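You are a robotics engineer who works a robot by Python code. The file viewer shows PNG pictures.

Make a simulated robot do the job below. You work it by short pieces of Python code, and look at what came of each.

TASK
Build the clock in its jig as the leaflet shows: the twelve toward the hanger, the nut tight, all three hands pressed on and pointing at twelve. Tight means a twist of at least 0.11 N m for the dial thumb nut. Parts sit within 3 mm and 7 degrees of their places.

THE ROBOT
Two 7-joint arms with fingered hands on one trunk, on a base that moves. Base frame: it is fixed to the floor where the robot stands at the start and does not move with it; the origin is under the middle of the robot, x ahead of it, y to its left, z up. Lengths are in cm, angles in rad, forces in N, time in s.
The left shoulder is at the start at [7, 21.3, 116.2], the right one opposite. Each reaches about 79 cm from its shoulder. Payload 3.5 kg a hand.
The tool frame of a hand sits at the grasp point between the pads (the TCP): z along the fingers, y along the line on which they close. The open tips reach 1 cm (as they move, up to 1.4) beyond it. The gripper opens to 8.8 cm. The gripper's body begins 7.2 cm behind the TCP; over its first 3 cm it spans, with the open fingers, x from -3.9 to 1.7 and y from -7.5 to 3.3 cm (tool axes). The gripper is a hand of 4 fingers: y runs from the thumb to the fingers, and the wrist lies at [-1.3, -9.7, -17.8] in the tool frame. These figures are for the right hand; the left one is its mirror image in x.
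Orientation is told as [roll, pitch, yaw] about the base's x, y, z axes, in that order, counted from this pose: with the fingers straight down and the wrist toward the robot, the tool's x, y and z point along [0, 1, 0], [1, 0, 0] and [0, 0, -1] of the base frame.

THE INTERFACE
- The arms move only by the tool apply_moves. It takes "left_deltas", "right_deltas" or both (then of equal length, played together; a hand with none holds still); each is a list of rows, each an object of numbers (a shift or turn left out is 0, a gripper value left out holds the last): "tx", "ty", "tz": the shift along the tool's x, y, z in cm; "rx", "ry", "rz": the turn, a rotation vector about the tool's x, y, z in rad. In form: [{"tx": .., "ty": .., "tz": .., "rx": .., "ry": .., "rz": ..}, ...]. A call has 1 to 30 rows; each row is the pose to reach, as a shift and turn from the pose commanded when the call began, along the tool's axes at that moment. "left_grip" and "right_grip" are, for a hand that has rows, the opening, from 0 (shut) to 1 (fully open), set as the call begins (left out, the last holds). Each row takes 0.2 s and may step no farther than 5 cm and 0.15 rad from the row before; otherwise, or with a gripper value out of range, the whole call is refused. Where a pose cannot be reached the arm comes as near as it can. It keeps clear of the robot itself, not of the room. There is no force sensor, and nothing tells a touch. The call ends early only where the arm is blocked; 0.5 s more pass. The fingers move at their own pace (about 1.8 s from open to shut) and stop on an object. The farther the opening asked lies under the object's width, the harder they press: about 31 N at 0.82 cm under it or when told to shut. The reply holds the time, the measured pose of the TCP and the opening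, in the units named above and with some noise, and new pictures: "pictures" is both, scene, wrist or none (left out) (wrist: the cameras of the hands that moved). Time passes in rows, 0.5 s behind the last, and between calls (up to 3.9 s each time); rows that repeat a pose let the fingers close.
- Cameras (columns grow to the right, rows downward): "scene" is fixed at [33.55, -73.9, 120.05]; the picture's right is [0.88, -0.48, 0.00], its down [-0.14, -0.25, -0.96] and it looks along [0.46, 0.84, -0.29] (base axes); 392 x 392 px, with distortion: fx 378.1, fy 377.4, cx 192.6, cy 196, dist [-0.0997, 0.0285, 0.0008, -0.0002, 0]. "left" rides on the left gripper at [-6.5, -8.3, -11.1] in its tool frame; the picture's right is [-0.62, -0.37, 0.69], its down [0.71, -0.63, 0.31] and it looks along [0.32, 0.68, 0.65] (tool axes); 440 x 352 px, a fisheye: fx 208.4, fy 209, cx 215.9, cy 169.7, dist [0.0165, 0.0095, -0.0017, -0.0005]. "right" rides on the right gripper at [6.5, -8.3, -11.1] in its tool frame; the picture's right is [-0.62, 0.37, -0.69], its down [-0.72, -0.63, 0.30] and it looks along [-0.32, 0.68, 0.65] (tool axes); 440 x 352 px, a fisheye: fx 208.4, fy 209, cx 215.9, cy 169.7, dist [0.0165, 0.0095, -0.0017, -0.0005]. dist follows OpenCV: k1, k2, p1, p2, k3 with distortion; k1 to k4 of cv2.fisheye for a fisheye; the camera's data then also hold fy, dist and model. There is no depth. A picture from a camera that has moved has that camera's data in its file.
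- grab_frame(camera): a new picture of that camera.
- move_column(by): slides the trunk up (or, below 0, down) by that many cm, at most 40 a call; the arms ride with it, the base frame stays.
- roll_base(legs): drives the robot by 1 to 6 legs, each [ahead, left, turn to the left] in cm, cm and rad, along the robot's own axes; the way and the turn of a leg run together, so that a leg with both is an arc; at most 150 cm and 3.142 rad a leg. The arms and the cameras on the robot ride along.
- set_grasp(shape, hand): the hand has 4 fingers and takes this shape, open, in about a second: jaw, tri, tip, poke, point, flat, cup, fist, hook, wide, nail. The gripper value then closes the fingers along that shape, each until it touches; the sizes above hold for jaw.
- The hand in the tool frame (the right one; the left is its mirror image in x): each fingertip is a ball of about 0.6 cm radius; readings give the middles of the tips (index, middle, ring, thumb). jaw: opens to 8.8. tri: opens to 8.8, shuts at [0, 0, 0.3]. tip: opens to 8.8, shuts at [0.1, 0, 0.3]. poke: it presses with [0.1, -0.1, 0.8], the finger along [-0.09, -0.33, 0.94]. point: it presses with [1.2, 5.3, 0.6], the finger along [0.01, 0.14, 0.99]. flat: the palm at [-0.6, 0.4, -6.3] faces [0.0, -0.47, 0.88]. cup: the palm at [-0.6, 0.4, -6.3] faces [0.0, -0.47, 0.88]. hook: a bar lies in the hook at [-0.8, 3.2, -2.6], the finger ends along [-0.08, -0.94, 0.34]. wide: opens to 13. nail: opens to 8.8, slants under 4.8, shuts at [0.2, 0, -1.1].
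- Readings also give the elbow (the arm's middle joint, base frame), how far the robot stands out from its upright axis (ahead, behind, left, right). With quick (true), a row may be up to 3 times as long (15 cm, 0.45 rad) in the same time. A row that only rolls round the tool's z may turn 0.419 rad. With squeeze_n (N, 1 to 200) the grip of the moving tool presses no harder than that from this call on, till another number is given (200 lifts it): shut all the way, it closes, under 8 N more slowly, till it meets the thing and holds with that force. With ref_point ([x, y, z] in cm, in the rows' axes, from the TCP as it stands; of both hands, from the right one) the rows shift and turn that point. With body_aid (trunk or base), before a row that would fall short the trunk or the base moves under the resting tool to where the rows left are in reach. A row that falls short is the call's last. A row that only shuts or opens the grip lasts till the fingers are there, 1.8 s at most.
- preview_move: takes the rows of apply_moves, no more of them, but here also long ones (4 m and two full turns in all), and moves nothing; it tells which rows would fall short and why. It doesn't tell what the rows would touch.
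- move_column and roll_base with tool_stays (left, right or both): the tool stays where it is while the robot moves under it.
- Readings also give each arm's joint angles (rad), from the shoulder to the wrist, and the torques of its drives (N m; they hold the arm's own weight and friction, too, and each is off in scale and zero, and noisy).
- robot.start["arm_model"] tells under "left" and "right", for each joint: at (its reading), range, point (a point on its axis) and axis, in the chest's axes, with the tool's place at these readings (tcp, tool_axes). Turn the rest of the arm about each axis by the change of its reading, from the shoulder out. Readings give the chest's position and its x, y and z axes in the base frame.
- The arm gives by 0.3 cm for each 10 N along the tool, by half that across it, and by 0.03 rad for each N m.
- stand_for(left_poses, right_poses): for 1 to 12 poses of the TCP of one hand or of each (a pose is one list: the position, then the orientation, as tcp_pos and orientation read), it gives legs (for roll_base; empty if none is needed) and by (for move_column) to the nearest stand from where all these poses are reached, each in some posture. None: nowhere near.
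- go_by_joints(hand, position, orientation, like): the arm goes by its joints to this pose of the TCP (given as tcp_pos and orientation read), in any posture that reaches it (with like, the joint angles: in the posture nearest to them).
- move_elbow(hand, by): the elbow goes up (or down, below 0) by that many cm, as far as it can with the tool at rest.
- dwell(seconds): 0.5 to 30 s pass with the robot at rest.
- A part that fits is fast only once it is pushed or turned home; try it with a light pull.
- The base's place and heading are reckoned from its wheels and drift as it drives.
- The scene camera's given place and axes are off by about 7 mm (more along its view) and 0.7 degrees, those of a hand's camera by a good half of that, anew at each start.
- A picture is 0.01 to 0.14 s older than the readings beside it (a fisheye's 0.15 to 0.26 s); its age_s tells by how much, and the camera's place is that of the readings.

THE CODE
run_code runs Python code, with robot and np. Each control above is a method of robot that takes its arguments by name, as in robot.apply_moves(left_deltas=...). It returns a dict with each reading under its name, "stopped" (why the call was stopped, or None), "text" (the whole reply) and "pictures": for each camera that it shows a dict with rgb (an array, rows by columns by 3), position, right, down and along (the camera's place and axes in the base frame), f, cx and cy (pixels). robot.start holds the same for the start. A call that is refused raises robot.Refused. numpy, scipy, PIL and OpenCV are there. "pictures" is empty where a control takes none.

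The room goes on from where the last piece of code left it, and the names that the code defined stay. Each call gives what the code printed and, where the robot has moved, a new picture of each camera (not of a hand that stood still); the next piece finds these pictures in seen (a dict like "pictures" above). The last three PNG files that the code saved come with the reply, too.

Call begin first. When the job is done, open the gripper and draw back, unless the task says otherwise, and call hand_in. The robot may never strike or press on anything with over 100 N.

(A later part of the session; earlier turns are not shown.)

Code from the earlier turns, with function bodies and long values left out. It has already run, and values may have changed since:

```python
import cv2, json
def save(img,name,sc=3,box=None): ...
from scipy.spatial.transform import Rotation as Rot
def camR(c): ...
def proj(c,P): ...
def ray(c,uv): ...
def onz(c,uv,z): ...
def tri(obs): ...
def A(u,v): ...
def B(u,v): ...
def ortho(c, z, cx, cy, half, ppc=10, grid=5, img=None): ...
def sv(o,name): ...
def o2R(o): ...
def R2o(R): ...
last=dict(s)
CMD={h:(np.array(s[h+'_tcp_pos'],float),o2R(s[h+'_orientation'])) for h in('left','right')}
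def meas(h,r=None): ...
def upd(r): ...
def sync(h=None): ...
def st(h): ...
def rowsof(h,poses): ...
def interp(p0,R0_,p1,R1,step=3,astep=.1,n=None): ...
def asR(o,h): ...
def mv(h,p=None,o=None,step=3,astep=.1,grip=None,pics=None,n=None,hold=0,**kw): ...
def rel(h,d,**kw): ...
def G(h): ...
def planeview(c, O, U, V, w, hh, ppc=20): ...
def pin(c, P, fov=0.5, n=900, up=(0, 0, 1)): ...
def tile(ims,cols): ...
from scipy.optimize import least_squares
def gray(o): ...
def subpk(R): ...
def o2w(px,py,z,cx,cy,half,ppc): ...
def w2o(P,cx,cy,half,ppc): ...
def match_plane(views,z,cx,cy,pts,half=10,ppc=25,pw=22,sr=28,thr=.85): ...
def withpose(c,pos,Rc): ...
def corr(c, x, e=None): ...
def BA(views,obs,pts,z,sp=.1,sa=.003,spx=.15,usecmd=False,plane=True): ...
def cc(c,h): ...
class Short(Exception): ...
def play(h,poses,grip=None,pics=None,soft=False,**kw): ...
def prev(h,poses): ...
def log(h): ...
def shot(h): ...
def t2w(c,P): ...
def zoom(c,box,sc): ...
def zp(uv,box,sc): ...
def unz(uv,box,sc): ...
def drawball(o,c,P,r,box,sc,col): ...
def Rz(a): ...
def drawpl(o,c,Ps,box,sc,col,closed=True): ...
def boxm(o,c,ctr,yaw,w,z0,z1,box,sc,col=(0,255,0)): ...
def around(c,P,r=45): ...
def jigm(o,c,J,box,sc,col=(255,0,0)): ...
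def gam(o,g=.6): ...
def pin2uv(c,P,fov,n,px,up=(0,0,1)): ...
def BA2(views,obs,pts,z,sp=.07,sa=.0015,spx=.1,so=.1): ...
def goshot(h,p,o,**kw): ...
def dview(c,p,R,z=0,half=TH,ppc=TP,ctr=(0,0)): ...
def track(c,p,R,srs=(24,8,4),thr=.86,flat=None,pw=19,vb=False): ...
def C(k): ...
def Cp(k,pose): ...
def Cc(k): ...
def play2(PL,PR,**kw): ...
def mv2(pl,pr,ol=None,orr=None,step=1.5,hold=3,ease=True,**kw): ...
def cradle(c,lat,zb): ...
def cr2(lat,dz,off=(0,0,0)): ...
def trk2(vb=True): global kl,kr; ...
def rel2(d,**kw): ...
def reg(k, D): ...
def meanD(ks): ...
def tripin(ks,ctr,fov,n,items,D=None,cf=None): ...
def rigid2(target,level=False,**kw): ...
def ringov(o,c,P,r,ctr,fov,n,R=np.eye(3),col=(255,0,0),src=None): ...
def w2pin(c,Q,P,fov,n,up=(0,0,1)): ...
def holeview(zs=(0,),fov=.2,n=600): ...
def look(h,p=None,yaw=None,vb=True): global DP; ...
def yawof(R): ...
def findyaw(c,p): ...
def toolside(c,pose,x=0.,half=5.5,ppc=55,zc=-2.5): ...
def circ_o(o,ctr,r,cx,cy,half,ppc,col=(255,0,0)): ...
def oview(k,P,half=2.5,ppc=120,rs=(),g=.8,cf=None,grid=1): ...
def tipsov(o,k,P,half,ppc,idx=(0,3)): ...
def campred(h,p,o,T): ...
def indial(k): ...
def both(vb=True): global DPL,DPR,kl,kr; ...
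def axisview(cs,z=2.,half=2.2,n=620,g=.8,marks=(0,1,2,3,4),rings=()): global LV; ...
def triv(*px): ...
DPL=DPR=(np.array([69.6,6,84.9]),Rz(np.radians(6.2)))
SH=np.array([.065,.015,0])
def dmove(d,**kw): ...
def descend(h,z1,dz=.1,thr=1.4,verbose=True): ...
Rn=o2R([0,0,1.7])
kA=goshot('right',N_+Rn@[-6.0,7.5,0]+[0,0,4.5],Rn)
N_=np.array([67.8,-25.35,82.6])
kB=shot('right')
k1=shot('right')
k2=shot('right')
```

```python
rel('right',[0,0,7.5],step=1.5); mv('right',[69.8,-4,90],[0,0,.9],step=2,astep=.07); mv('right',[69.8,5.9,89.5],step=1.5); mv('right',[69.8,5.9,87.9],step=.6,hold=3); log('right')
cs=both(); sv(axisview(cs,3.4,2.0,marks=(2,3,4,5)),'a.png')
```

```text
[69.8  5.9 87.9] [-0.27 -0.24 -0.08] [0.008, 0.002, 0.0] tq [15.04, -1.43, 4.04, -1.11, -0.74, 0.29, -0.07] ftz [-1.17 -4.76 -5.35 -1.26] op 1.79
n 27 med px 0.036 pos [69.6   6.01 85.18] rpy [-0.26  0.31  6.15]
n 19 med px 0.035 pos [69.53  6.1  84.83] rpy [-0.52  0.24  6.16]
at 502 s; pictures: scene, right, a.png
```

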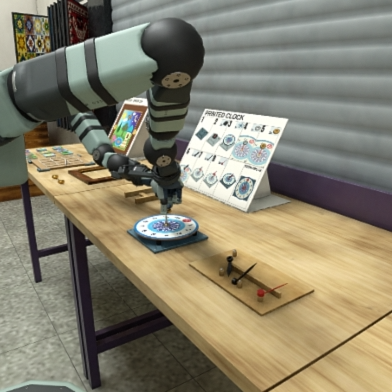

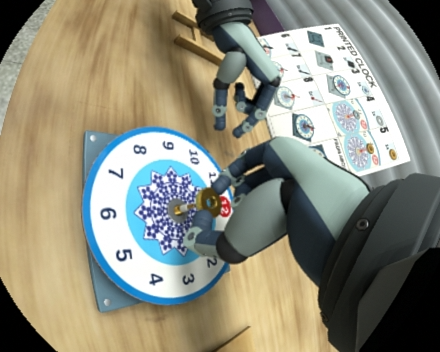

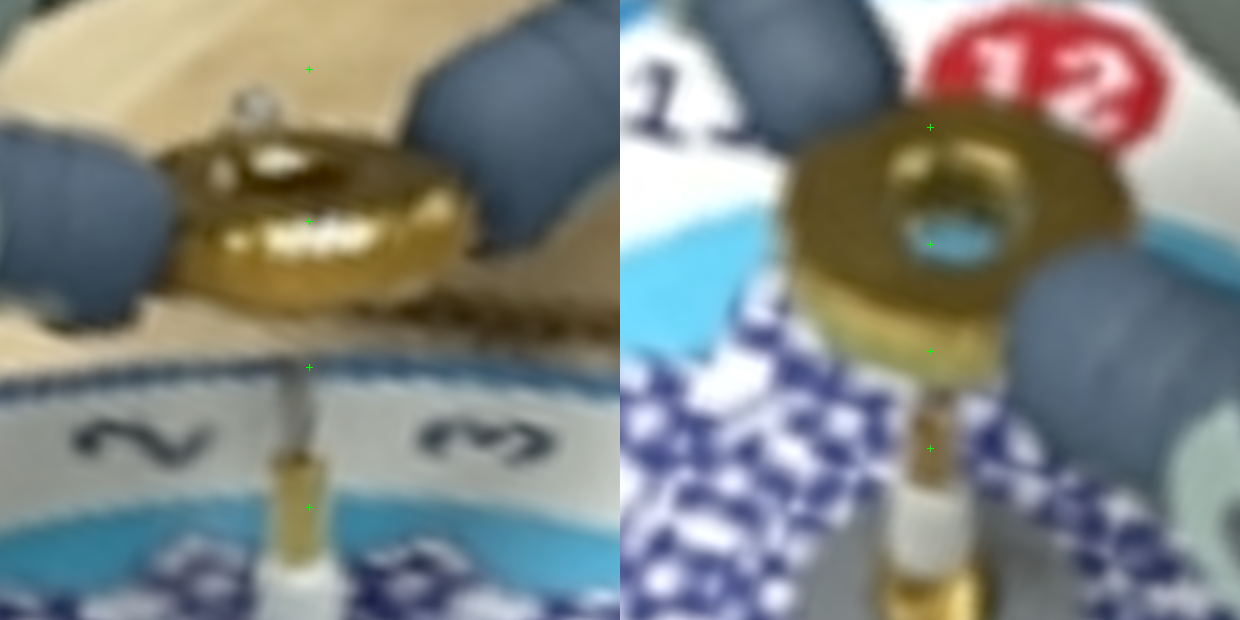

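```python
def axR(a,b): 
    n=np.array([a,b,1.]); n/=np.linalg.norm(n); v=np.cross([0,0,1],n); s_=np.linalg.norm(v)
    return Rot.from_rotvec(v/max(s_,1e-9)*np.arcsin(s_)).as_matrix()
def fitcyl(pts,p0,r,h,sr=.03,sh=.05,st_=.3,ab=(0,0)):
    # pts: (kind,u,v) in the last axisview tile; kind t/b = top/bottom circle, or a number = radius of a circle in the top face
    t=np.linspace(0,2*np.pi,240); circ=np.c_[np.cos(t),np.sin(t),0*t]
    def f(v):
        R=axR(v[3],v[4]); res=[]
        for kind,u,w in pts:
            c,P,fov,n=LV[int(u//LV[0][3])]
            Q=v[:3]+(circ*(v[5] if kind in('t','b') else kind)-[0,0,v[6] if kind=='b' else 0])@R.T
            q=w2pin(c,Q,P,fov,n); x=np.array([u%n,w]); i=np.argmin(np.linalg.norm(q-x,axis=1)); tg=q[(i+1)%239]-q[(i-1)%239]; tg/=np.linalg.norm(tg)
            res.append(((x-q[i])[0]*tg[1]-(x-q[i])[1]*tg[0])/4)
        return np.r_[res,(v[5]-r)/sr,(v[6]-h)/sh,(v[3]-ab[0])/st_,(v[4]-ab[1])/st_]
    s_=least_squares(f,np.r_[p0,ab,r,h],loss='soft_l1',diff_step=1e-3,x_scale=.1); v=s_.x
    print('top',v[:3],'tilt deg',np.degrees(v[3:5]),'r,h',v[5:],'res',np.round(s_.fun[:len(pts)]*4).tolist(),'sd',np.sqrt(np.diag(np.linalg.pinv(s_.jac.T@s_.jac)))[:5]*[1,1,1,57,57]); return v
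def cylrings(v,ri=None):
    R=axR(v[3],v[4]); return [(v[:3],v[5],R),(v[:3]-R[:,2]*v[6],v[5],R)]+([(v[:3],ri,R)] if ri else [])
pts=[('t',290,127),('t',370,138),('t',200,143),('t',450,172),('b',310,316),('b',400,296),('b',220,302),('b',455,255),('t',780,195),('t',830,130),('t',950,98),('t',1060,125),('t',1135,205),('t',880,305),('t',960,318),('b',830,350),('b',900,380),('b',970,385)]
v=fitcyl(pts,[0,-.1,4.3],1.13,.55); sv(axisview(cs,3.4,2.0,marks=(2,3,4,5),rings=cylrings(v,.45)),'a.png')
```

```text
top [ 0.17 -0.14  4.24] tilt deg [5.8  0.78] r,h [1.1  0.55] res [-4.0, 9.0, -4.0, 6.0, -3.0, -2.0, 14.0, 7.0, -2.0, 1.0, 2.0, 6.0, -2.0, 0.0, -1.0, -1.0, -1.0, -0.0] sd [0.03 0.02 0.03 1.22 1.3 ]
at 502 s; pictures: a.png
```

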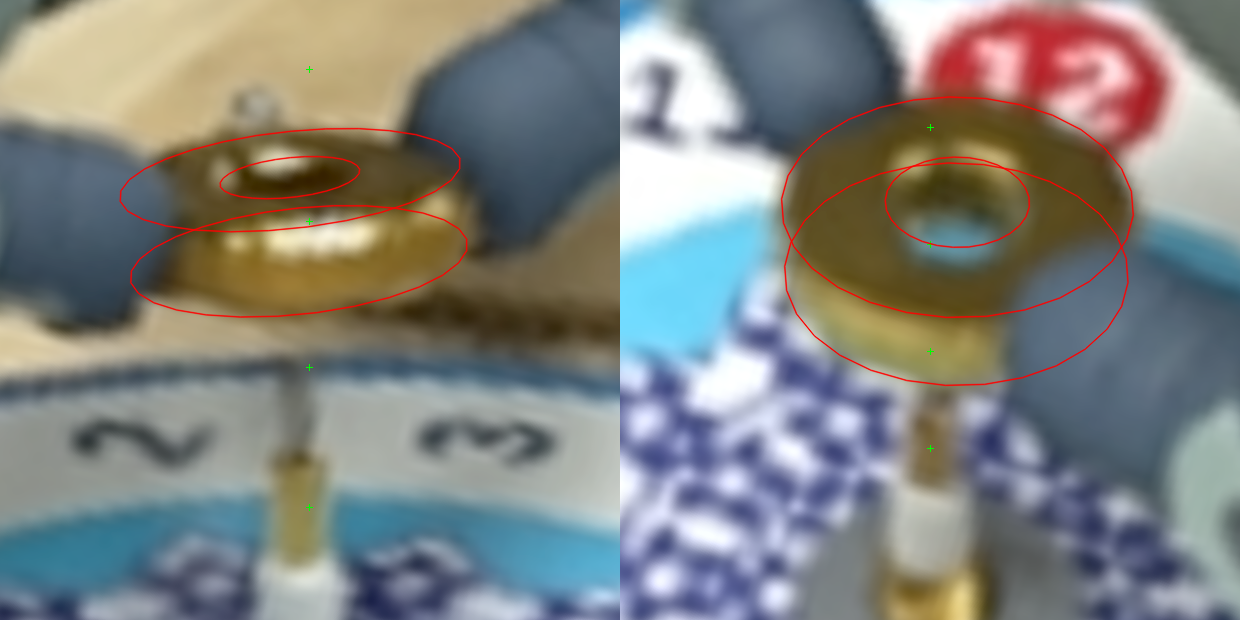

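```python
def d2w(P): return DPR[0]+DPR[1]@np.array(P,float)
def place(Pnow,Pnew,ab=(0,0),spin=0,**kw):
    # move the right hand rigidly: point Pnow (dial frame) goes to Pnew, tilt ab is taken out, and spin about the dial axis is added
    T=DPR[1]@Rz(spin)@axR(*ab).T@DPR[1].T
    return mv('right',d2w(Pnew)+T@(CMD['right'][0]-d2w(Pnow)),T@CMD['right'][1],**kw)
place([.13,-.14,4.24],[SH[0],SH[1],4.1],ab=(np.radians(4.5),0),step=.3,astep=.03,hold=2)
dmove([0,0,-1.8],step=.3,hold=3); log('right')
cs=both(); v=np.r_[SH[:2],2.3,0,0,1.12,.55]; sv(axisview(cs,1.8,2.0,marks=(0,1,2,3),rings=cylrings(v,.45)),'a.png')
```

```text
[69.8   6.04 85.97] [-0.12 -0.28 -0.04] [0.001, -0.001, -0.0] tq [15.69, -0.76, 3.92, -0.12, -0.67, 0.15, -0.07] ftz [-1.17 -4.76 -5.35 -1.26] op 1.79
n 19 med px 0.03 pos [69.59  6.01 85.18] rpy [-0.28  0.27  6.16]
n 17 med px 0.025 pos [69.56  6.11 84.83] rpy [-0.21  0.11  6.2 ]
at 505 s; pictures: scene, right, a.png
```

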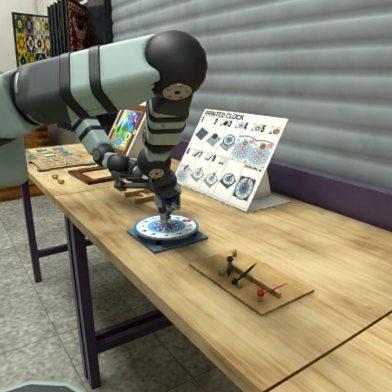

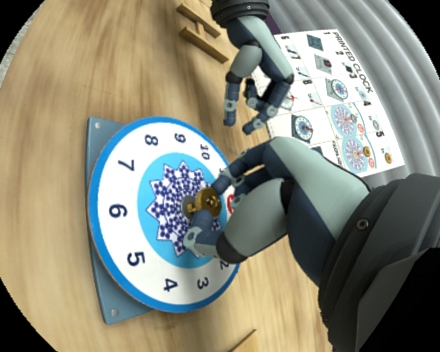

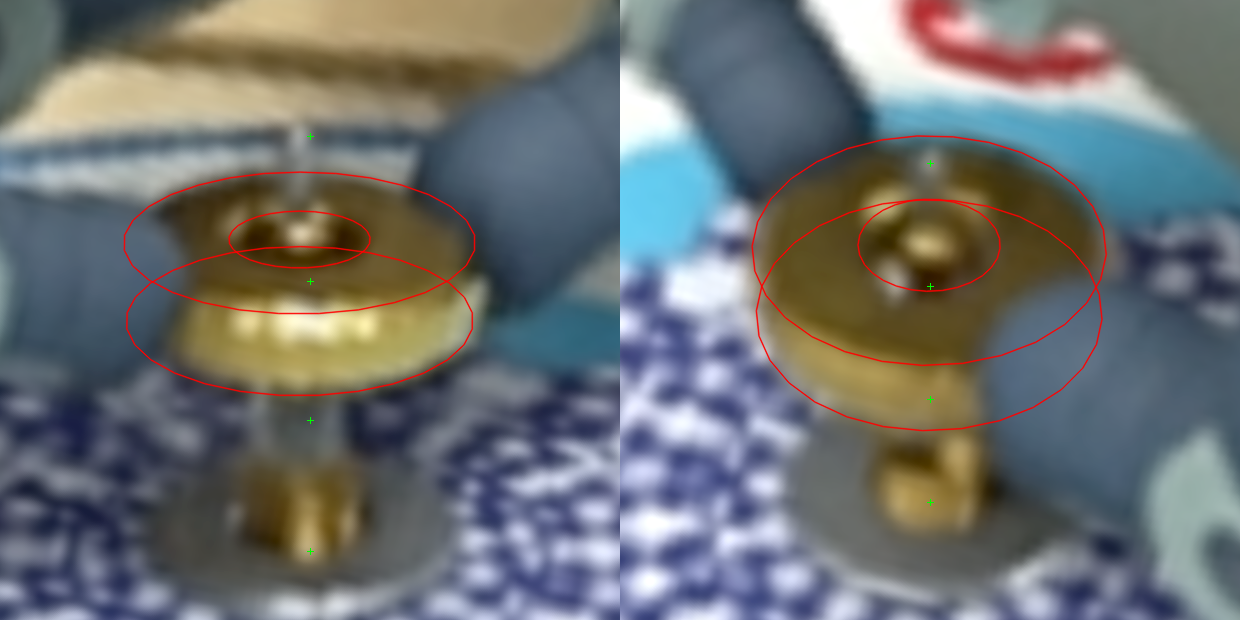

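```python
z0=CMD['right'][0][2]; dmove([0,0,-.7],step=.25,hold=2); log('right')
descend('right',z0-1.65,.1,1.2)
cs=both(); v=np.r_[SH[:2],2.3+CMD['right'][0][2]-z0,0,0,1.14,.55]; print(v[2]); sv(axisview(cs,1.2,2.0,marks=(0,1,2,3),rings=cylrings(v,.45)),'a.png')
```

```text
[69.8   6.04 85.27] [-0.1  -0.24 -0.01] [0.001, -0.001, -0.0] tq [15.21, -1.3, 3.89, -0.13, -0.7, 0.18, -0.04] ftz [-1.17 -4.76 -5.35 -1.26] op 1.79
[69.8   6.04 85.17] [ 0.05 -0.05 -0.05] [0.001, -0.001, -0.0] tq [15.09, -1.17, 3.88, -0.21, -0.71, 0.21, -0.05] ftz [-1.17 -4.76 -5.35 -1.18] op 1.77
[69.8   6.04 85.07] [-0.17 -0.03 -0.08] [0.001, -0.001, -0.0] tq [14.93, -1.31, 3.79, -0.25, -0.65, 0.32, -0.07] ftz [-1.07 -4.76 -5.35 -1.04] op 1.66
[69.8   6.04 84.97] [-0.19 -0.03 -0.01] [0.001, -0.001, -0.0] tq [14.83, -0.74, 3.48, 0.32, -0.46, 0.09, -0.06] ftz [-1.07 -4.76 -5.35 -1.04] op 1.66
[69.8   6.04 84.87] [-0.23 -0.11  0.01] [-0.002, 0.0, -0.0] tq [13.77, -1.24, 2.98, 0.02, -0.2, 0.17, -0.09] ftz [-0.99 -4.76 -5.35 -1.04] op 1.67
contact at 84.87
n 16 med px 0.019 pos [69.55  5.95 85.17] rpy [-0.18  0.29  6.84]
n 17 med px 0.032 pos [69.54  6.02 84.82] rpy [-0.17 -0.01  6.9 ]
1.2000059634933535
at 508 s; pictures: scene, right, a.png
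```

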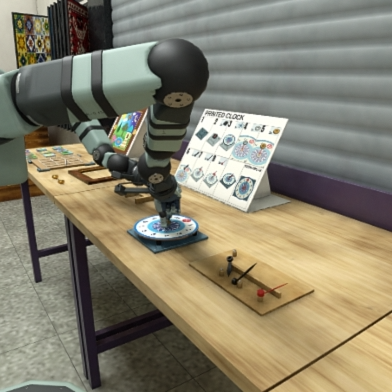

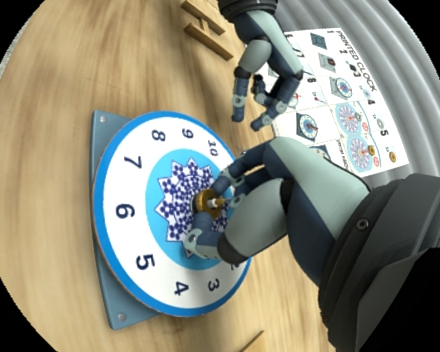

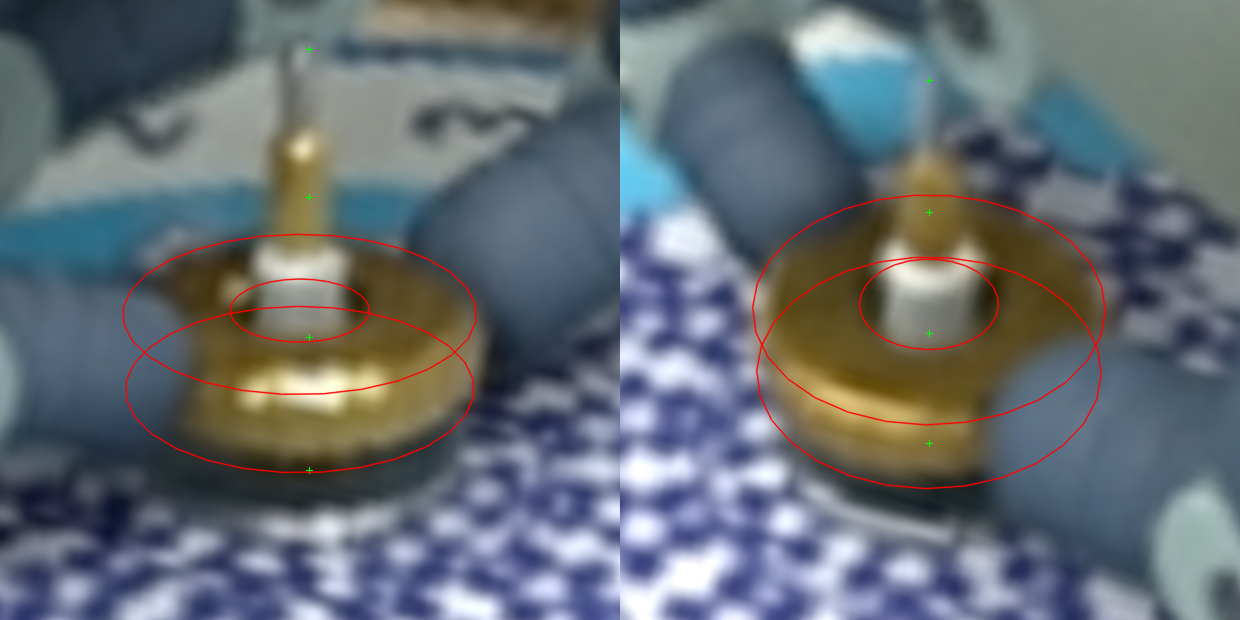

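```python
def spin(ang,dz=0,astep=.12,hold=2,ctr=None,**kw):
    c=d2w([SH[0],SH[1],1]) if ctr is None else ctr; p,R=CMD['right']; n=max(1,int(np.ceil(abs(ang)/astep))); ps=[]
    for i in range(1,n+1):
        T=Rz(ang*i/n); ps.append((c+T@(p-c)+[0,0,dz*i/n],T@R))
    return play('right',ps+[ps[-1]]*hold,**kw)
def nutview(zt=1.2,z=1.0,half=1.8,n=500):
    cs=both(); return axisview(cs,z,half,n=n,marks=(0,1,2,3),rings=cylrings(np.r_[SH[:2],zt,0,0,1.14,.55]))
AX=d2w([SH[0],SH[1],1])
spin(1.5,ctr=AX); log('right'); a=nutview()
spin(-1.5,dz=-.02,ctr=AX); log('right'); b=nutview()
spin(-.9,dz=-.02,ctr=AX); log('right'); c_=nutview()
sv(np.vstack([a,b,c_]),'a.png')
```

```text
[69.63  6.25 84.87] [-0.07 -0.15  0.08] [-0.001, 0.002, -0.006] tq [19.9, -0.01, 2.96, -2.54, -0.36, -0.21, -0.06] ftz [-0.91 -4.44 -5.07 -1.04] op 1.8
n 15 med px 0.024 pos [69.61  5.96 85.18] rpy [-0.19  0.33  7.66]
n 12 med px 0.036 pos [69.47  6.07 84.88] rpy [-0.09 -0.27  7.91]
[69.8   6.04 84.85] [-0.08 -0.14  0.02] [-0.001, 0.001, 0.002] tq [16.0, -1.11, 3.77, -0.29, -0.64, 0.17, -0.09] ftz [-0.96 -4.44 -5.07 -1.04] op 1.77
n 14 med px 0.026 pos [69.64  5.93 85.18] rpy [0.08 0.28 7.26]
n 17 med px 0.032 pos [69.63  6.   84.8 ] rpy [-0.16  0.03  7.16]
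[69.72  5.88 84.83] [-0.16 -0.13  0.04] [-0.004, -0.005, -0.002] tq [15.46, 0.23, 2.45, -0.48, 0.5, 0.37, -0.07] ftz [-1.07 -4.44 -5.07 -1.13] op 1.77
n 15 med px 0.028 pos [69.61  5.92 85.19] rpy [0.22 0.36 6.44]
n 16 med px 0.024 pos [69.55  5.97 84.78] rpy [0.63 0.35 6.67]
at 517 s; pictures: scene, right, a.png
```

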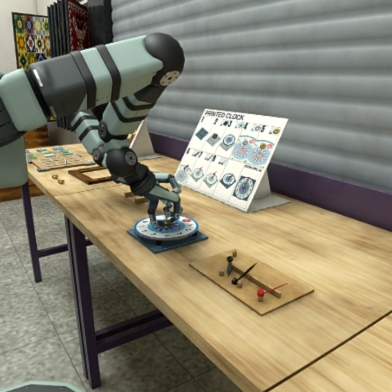

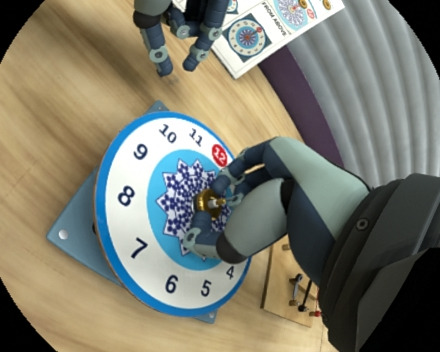

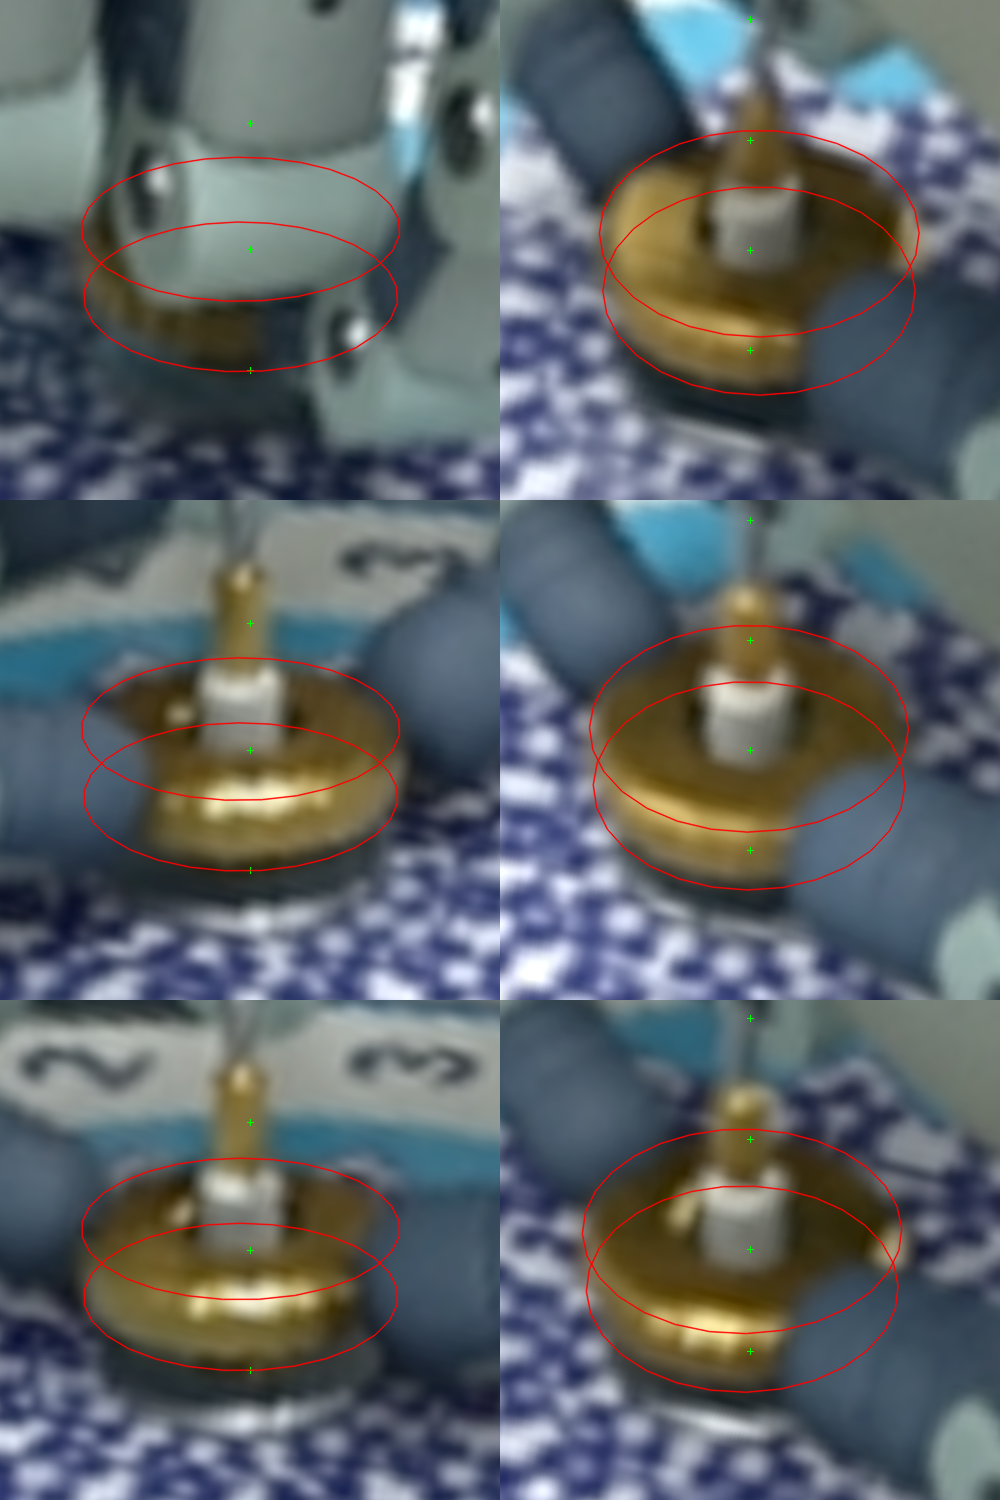

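```python
a=nutview(); rel('right',[0,0,.3],step=.1,hold=3); log('right'); b=nutview()
rel('right',[0,0,-.3],step=.1,hold=3); log('right')
sv(np.vstack([a,b]),'a.png')
```

```text
n 15 med px 0.027 pos [69.61  5.92 85.19] rpy [0.22 0.36 6.44]
n 17 med px 0.027 pos [69.55  5.97 84.79] rpy [0.6  0.35 6.65]
[69.72  5.88 85.13] [-0.23 -0.17 -0.08] [-0.004, -0.005, -0.002] tq [16.7, 0.29, 3.1, -0.52, 0.47, 0.54, -0.04] ftz [-1.07 -4.44 -5.07 -1.13] op 1.79
n 14 med px 0.018 pos [69.6   5.9  85.24] rpy [0.87 0.29 6.87]
n 16 med px 0.033 pos [69.56  5.96 85.  ] rpy [1.21 0.31 7.08]
[69.72  5.88 84.83] [-0.14 -0.14  0.08] [-0.004, -0.003, -0.005] tq [15.4, 0.48, 2.84, -0.43, 0.29, 0.33, -0.05] ftz [-0.93 -4.44 -5.07 -1.13] op 1.78
at 521 s; pictures: scene, a.png
```

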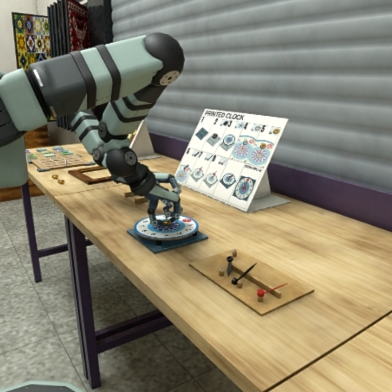

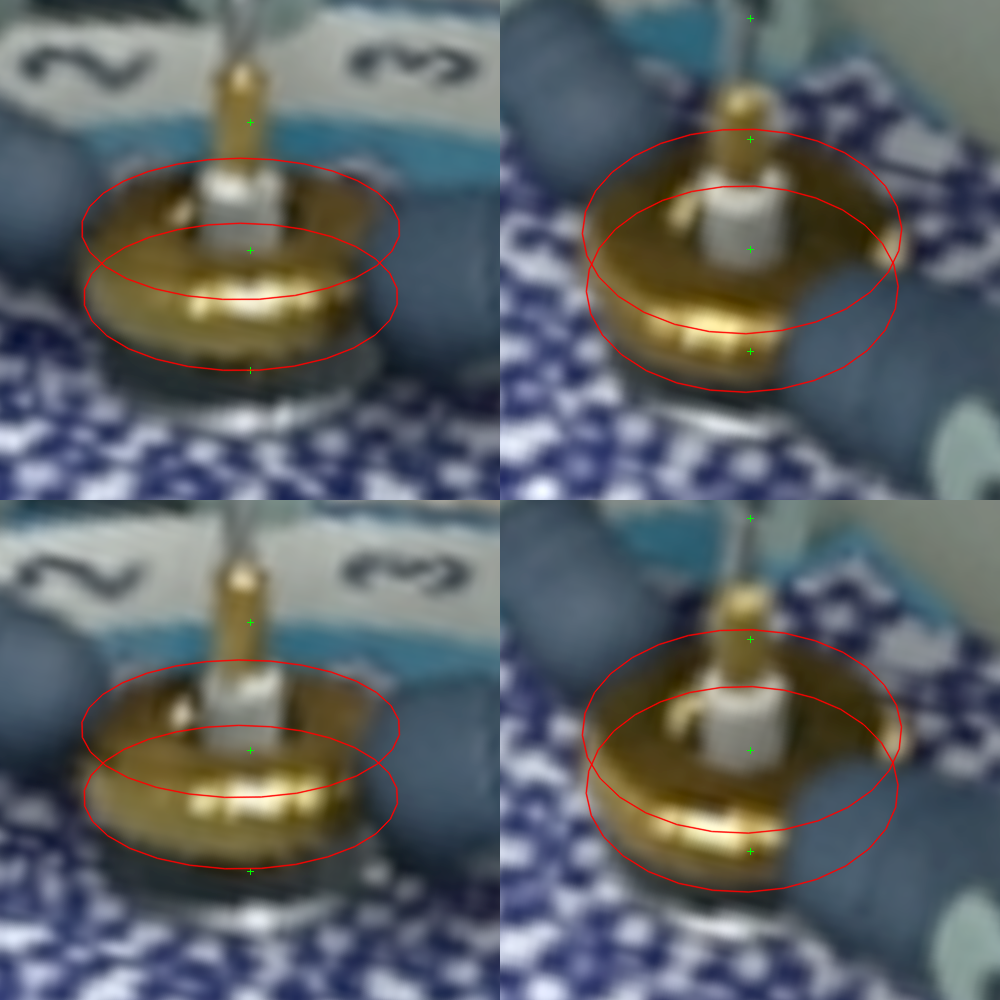

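```python
AXN=np.array([69.62,6.02,84.81])   # shaft axis and dial top in the right hand's command frame
def npose(y,zb,off=(.2,-.08,-1.1)):
    R=o2R([0,0,y]); return (AXN+[0,0,zb]-R@np.array(off),R)
def nturn(y0,y1,z0,z1,astep=.14,hold=2,**kw):
    n=max(1,int(np.ceil(abs(y1-y0)/astep))); ps=[npose(y0+(y1-y0)*i/n,z0+(z1-z0)*i/n) for i in range(1,n+1)]
    return play('right',ps+[ps[-1]]*hold,**kw)
TQ=[]
def stroke(zb,sq=5,y0=2.9,y1=0.05,dz=.04):
    mv('right',grip=.39,hold=3)
    y=R2o(CMD['right'][1])[2]
    mv('right',*npose(y,zb),step=.3,astep=.04)
    nturn(y,y0,zb,zb)
    mv('right',grip=0,squeeze_n=sq,hold=6); op=last['right_opening']
    nturn(y0,y1,zb,zb-dz); TQ.append(last['right_joint torques']); print('open',op,end=' '); log('right')
ims=[]
for zb in (.95,.9):
    stroke(zb); ims.append(nutview())
sv(np.vstack(ims),'a.png')
```

```text
open 1.68 [69.71  5.82 84.62] [-0.21 -0.27 -0.03] [0.004, 0.002, -0.004] tq [15.17, -0.48, 2.74, -0.53, 0.11, 0.27, -0.09] ftz [-1.02 -4.84 -5.28 -1.04] op 1.64
n 13 med px 0.019 pos [69.56  5.93 85.18] rpy [-0.16  0.35  7.62]
n 16 med px 0.027 pos [69.62  5.96 84.8 ] rpy [-0.29  0.04  7.91]
open 1.81 [69.71  5.82 84.57] [-0.05 -0.2   0.2 ] [0.002, 0.002, -0.005] tq [16.32, -0.3, 3.02, -0.67, 0.23, 0.42, -0.09] ftz [-1.03 -4.59 -5.14 -1.22] op 1.82
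n 13 med px 0.023 pos [69.6   5.94 85.18] rpy [-0.12  0.35  7.61]
n 16 med px 0.03 pos [69.57  6.   84.79] rpy [-0.24  0.05  7.99]
at 550 s; pictures: scene, right, a.png
```

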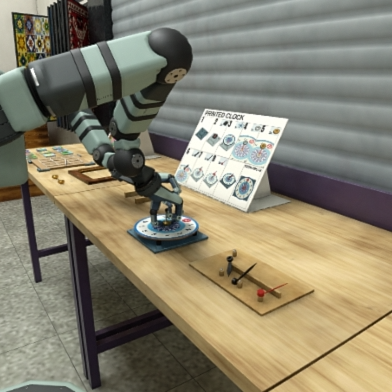

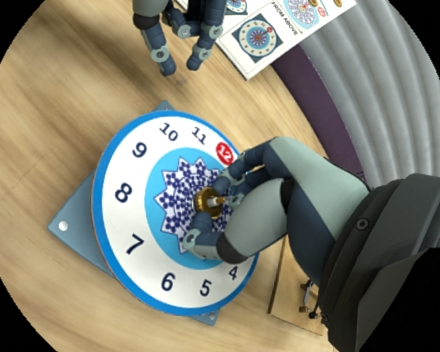

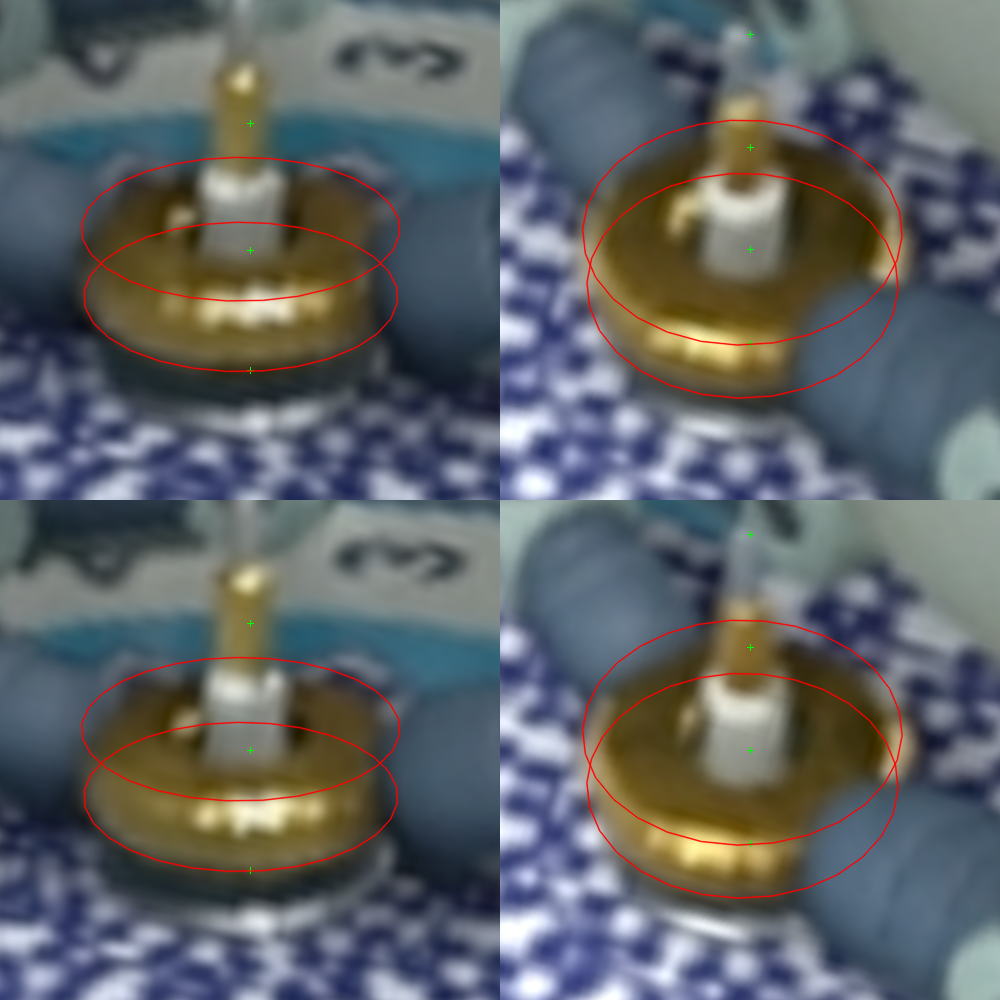

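```python
ims=[]
for zb in (.84,.78,.74):
    stroke(zb); ims.append(nutview(n=450))
sv(np.vstack(ims),'a.png')
```

```text
open 1.81 [69.71  5.82 84.51] [-0.19 -0.14  0.04] [0.003, 0.002, 0.002] tq [16.4, -0.1, 2.87, -0.87, 0.28, 0.55, -0.07] ftz [-1.07 -4.78 -5.41 -1.06] op 1.67
n 13 med px 0.024 pos [69.6   5.97 85.19] rpy [-0.13  0.38  7.37]
n 16 med px 0.02 pos [69.64  6.01 84.77] rpy [-0.27  0.08  7.39]
open 1.78 [69.71  5.82 84.45] [-0.17 -0.21  0.01] [0.0, -0.002, 0.0] tq [15.17, -0.31, 3.11, -0.85, 0.2, 0.26, -0.06] ftz [-0.95 -4.83 -5.39 -1.1 ] op 1.59
n 13 med px 0.015 pos [69.61  5.93 85.19] rpy [-0.13  0.33  7.53]
n 16 med px 0.027 pos [69.64  5.99 84.79] rpy [0.08 0.35 7.44]
open 1.82 [69.71  5.82 84.41] [-0.19 -0.14  0.1 ] [-0.001, 0.004, -0.003] tq [16.43, -0.38, 3.03, -0.88, 0.24, 0.35, -0.07] ftz [-1.04 -4.68 -5.28 -1.07] op 1.75
n 13 med px 0.014 pos [69.59  5.92 85.19] rpy [-0.09  0.33  7.81]
n 16 med px 0.026 pos [69.65  6.   84.76] rpy [ 0.01 -0.06  8.05]
at 592 s; pictures: scene, a.png
```

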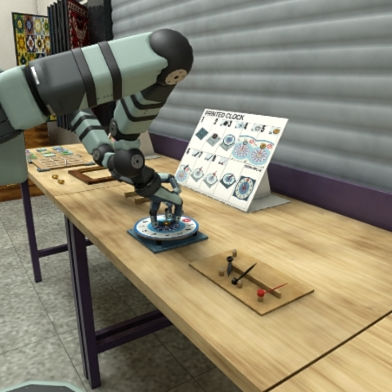

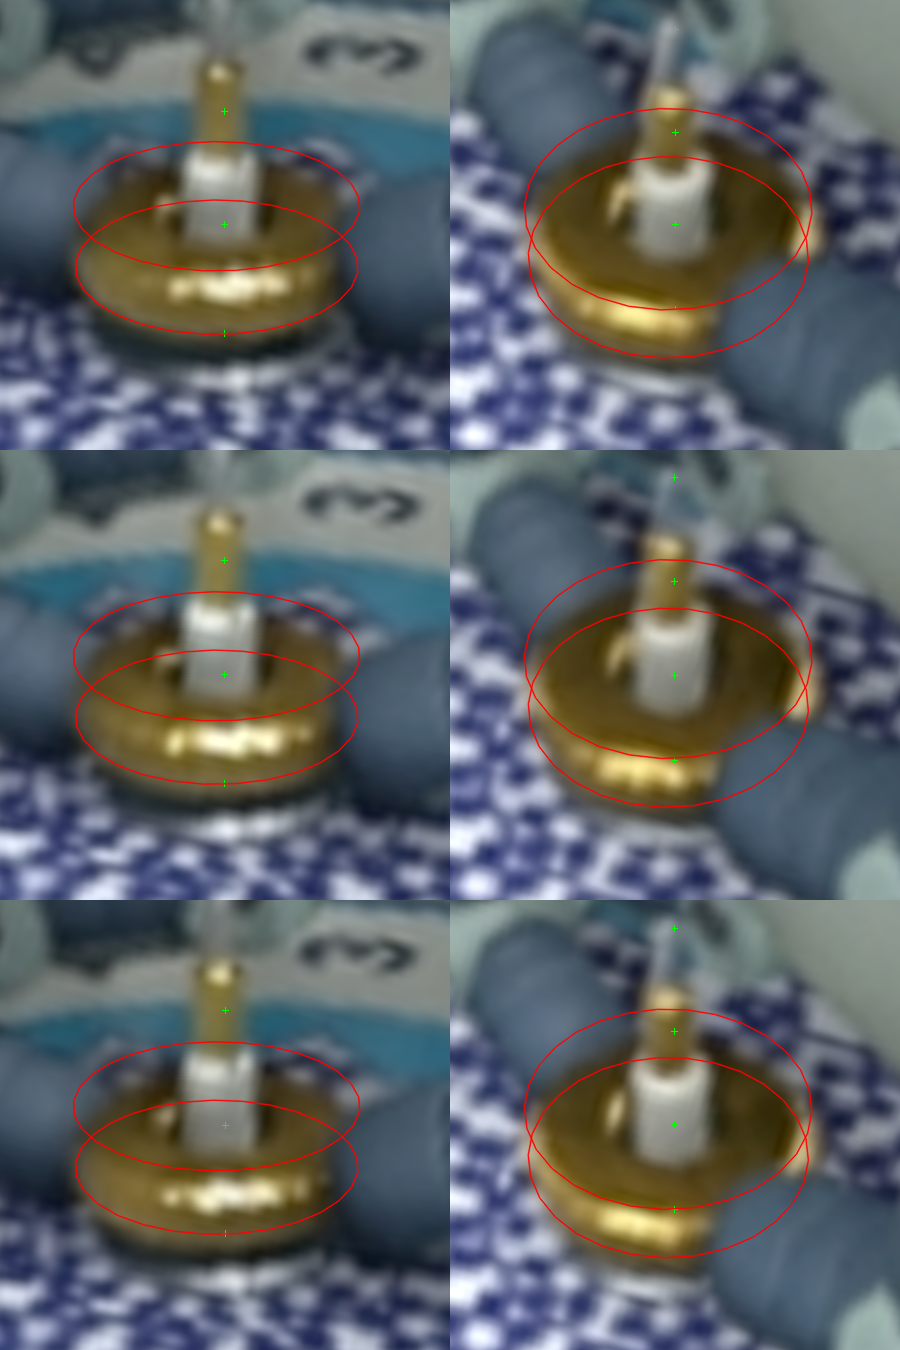

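```python
ims=[]
for zb in (.72,.70,.69):
    stroke(zb,dz=.02); ims.append(nutview(.8,n=450))
sv(np.vstack(ims),'a.png')
```

```text
open 1.79 [69.71  5.82 84.41] [-0.35 -0.15  0.08] [-0.002, -0.0, -0.003] tq [16.18, 0.2, 2.98, -0.77, 0.16, 0.22, -0.09] ftz [-1.11 -4.7  -5.46 -1.11] op 1.75
n 13 med px 0.025 pos [69.59  5.9  85.18] rpy [-0.09  0.37  8.23]
n 16 med px 0.035 pos [69.63  6.04 84.78] rpy [-0.06  0.12  8.16]
open 1.83 [69.71  5.82 84.39] [-0.02 -0.22  0.04] [0.006, 0.001, 0.001] tq [15.87, -0.25, 2.86, -0.94, 0.28, 0.3, -0.09] ftz [-0.95 -4.82 -5.33 -1.11] op 1.73
n 13 med px 0.017 pos [69.61  5.91 85.17] rpy [-0.1   0.29  8.68]
n 16 med px 0.034 pos [69.63  6.01 84.82] rpy [-0.25  0.04  8.62]
open 1.83 [69.71  5.82 84.38] [-0.21 -0.07 -0.06] [-0.0, 0.001, -0.002] tq [16.61, 0.32, 3.22, -0.55, 0.12, 0.62, -0.07] ftz [-1.06 -4.72 -5.37 -1.1 ] op 1.78
n 14 med px 0.019 pos [69.66  6.   85.17] rpy [-0.16  0.37  9.04]
n 16 med px 0.031 pos [69.65  5.99 84.86] rpy [-0.1   0.08  9.2 ]
at 636 s; pictures: scene, a.png
```

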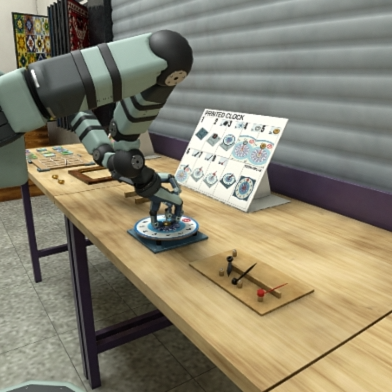

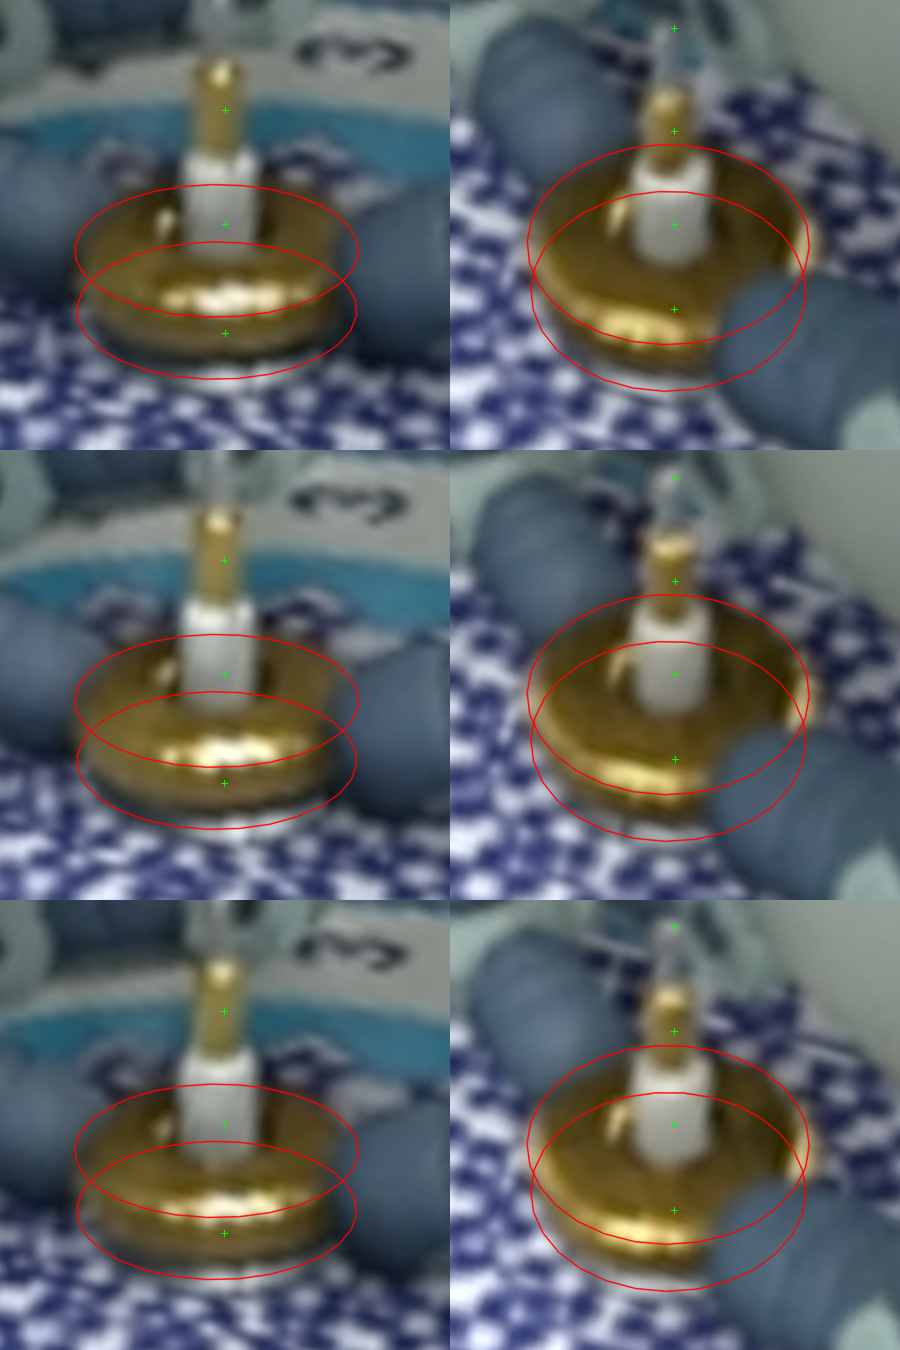

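```python
mv('right',grip=.4,hold=3); rel('right',[0,0,5],step=.8)
mv('left',[76,18,89])
upd(robot.set_grasp(shape='jaw',hand='right')); mv('right',[69.58,6.02,88],[0,0,.6],grip=1,hold=4,squeeze_n=200)
def dialspin(target,y=.6,maxit=6):
    mv('right',[69.58,6.02,88],[0,0,y]); mv('right',[69.58,6.02,86.1],step=.6,hold=2); descend('right',85.45,.1,1.2,verbose=False); log('right')
    both()
    for i in range(maxit):
        e=yawof(DPL[1])-target
        if abs(e)<.6: break
        y-=np.radians(np.clip(e,-4,4)); mv('right',o=[0,0,y],astep=.02,hold=3); both()
    rel('right',[0,0,.6],step=.15); rel('right',[0,0,2.5],step=1,hold=2); both()
dialspin(3.5)
```

```text
[69.58  6.02 85.5 ] [-0.13 -0.19  0.28] [0.001, -0.004, -0.004] tq [14.02, -0.51, 3.1, 0.05, -0.24, 0.14, -0.08] ftz [ 0.27  0.35 -0.03  0.17] op 8.21
n 19 med px 0.029 pos [69.63  5.96 85.21] rpy [-0.24  0.43  8.72]
n 15 med px 0.027 pos [69.65  6.09 84.67] rpy [-0.21  0.37  9.03]
n 18 med px 0.02 pos [69.64  5.94 85.21] rpy [-0.25  0.49  8.23]
n 15 med px 0.035 pos [69.59  6.   84.7 ] rpy [-0.34  0.64  8.4 ]
n 20 med px 0.024 pos [69.62  5.92 85.2 ] rpy [-0.24  0.52  7.86]
n 16 med px 0.022 pos [69.57  5.99 84.63] rpy [-0.36  0.54  8.12]
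n 21 med px 0.025 pos [69.62  5.92 85.19] rpy [-0.25  0.52  7.48]
n 16 med px 0.035 pos [69.66  6.03 84.67] rpy [-0.38  0.51  7.43]
n 21 med px 0.026 pos [69.61  5.94 85.19] rpy [-0.17  0.47  5.72]
n 17 med px 0.031 pos [69.59  6.02 84.67] rpy [-0.3   0.96  5.64]
n 21 med px 0.031 pos [69.62  5.93 85.2 ] rpy [-0.19  0.57  5.54]
n 18 med px 0.021 pos [69.6   5.87 84.64] rpy [-0.27  0.69  5.49]
n 22 med px 0.027 pos [69.62  5.93 85.19] rpy [-0.17  0.47  5.3 ]
n 17 med px 0.024 pos [69.69  5.99 84.65] rpy [-0.09  0.6   5.35]
n 25 med px 0.027 pos [69.61  5.92 85.19] rpy [-0.2   0.31  5.32]
n 23 med px 0.032 pos [69.72  6.08 84.89] rpy [-0.03  0.14  5.46]
at 660 s; pictures: scene, right, left
```

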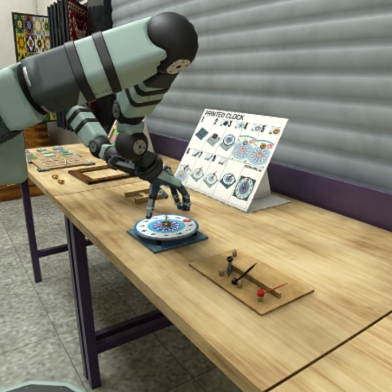

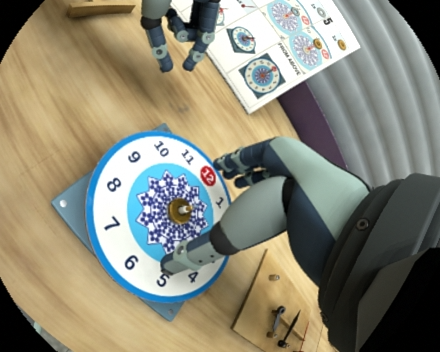

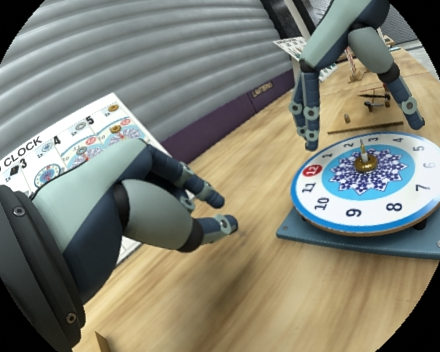

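```python
mv('right',[69.6,6,90]); upd(robot.set_grasp(shape='nail',hand='right')); mv('right',grip=.39,hold=8)
p,R=npose(.9,.7); mv('right',p+[0,0,5],R); mv('right',p,R,step=.6,hold=1)
mv('left',[76,15.5,87],hold=2)
ims=[]
for zb in (.69,.69):
    stroke(zb,dz=.02); ims.append(nutview(.8,n=500))
sv(np.vstack(ims),'a.png')
```

```text
open 1.74 [69.71  5.82 84.38] [-0.21 -0.23  0.08] [0.003, 0.0, 0.0] tq [15.54, -0.92, 4.06, -1.02, -0.45, 0.82, 0.06] ftz [-1.04 -4.8  -5.38 -1.21] op 1.74
n 15 med px 0.019 pos [69.48  6.19 85.21] rpy [-1.02  0.3   4.81]
n 16 med px 0.02 pos [69.57  6.3  84.8 ] rpy [-1.1   0.16  4.9 ]
open 1.78 [69.71  5.82 84.38] [-0.07 -0.48  0.15] [0.005, 0.001, -0.006] tq [16.47, -1.02, 4.41, -1.13, -0.56, 0.84, 0.08] ftz [-1.14 -4.78 -5.35 -1.2 ] op 1.74
n 15 med px 0.016 pos [69.5   6.19 85.28] rpy [-1.37  0.29  4.61]
n 16 med px 0.024 pos [69.54  6.45 84.85] rpy [-1.69  0.28  4.2 ]
at 696 s; pictures: scene, right, left, a.png
```

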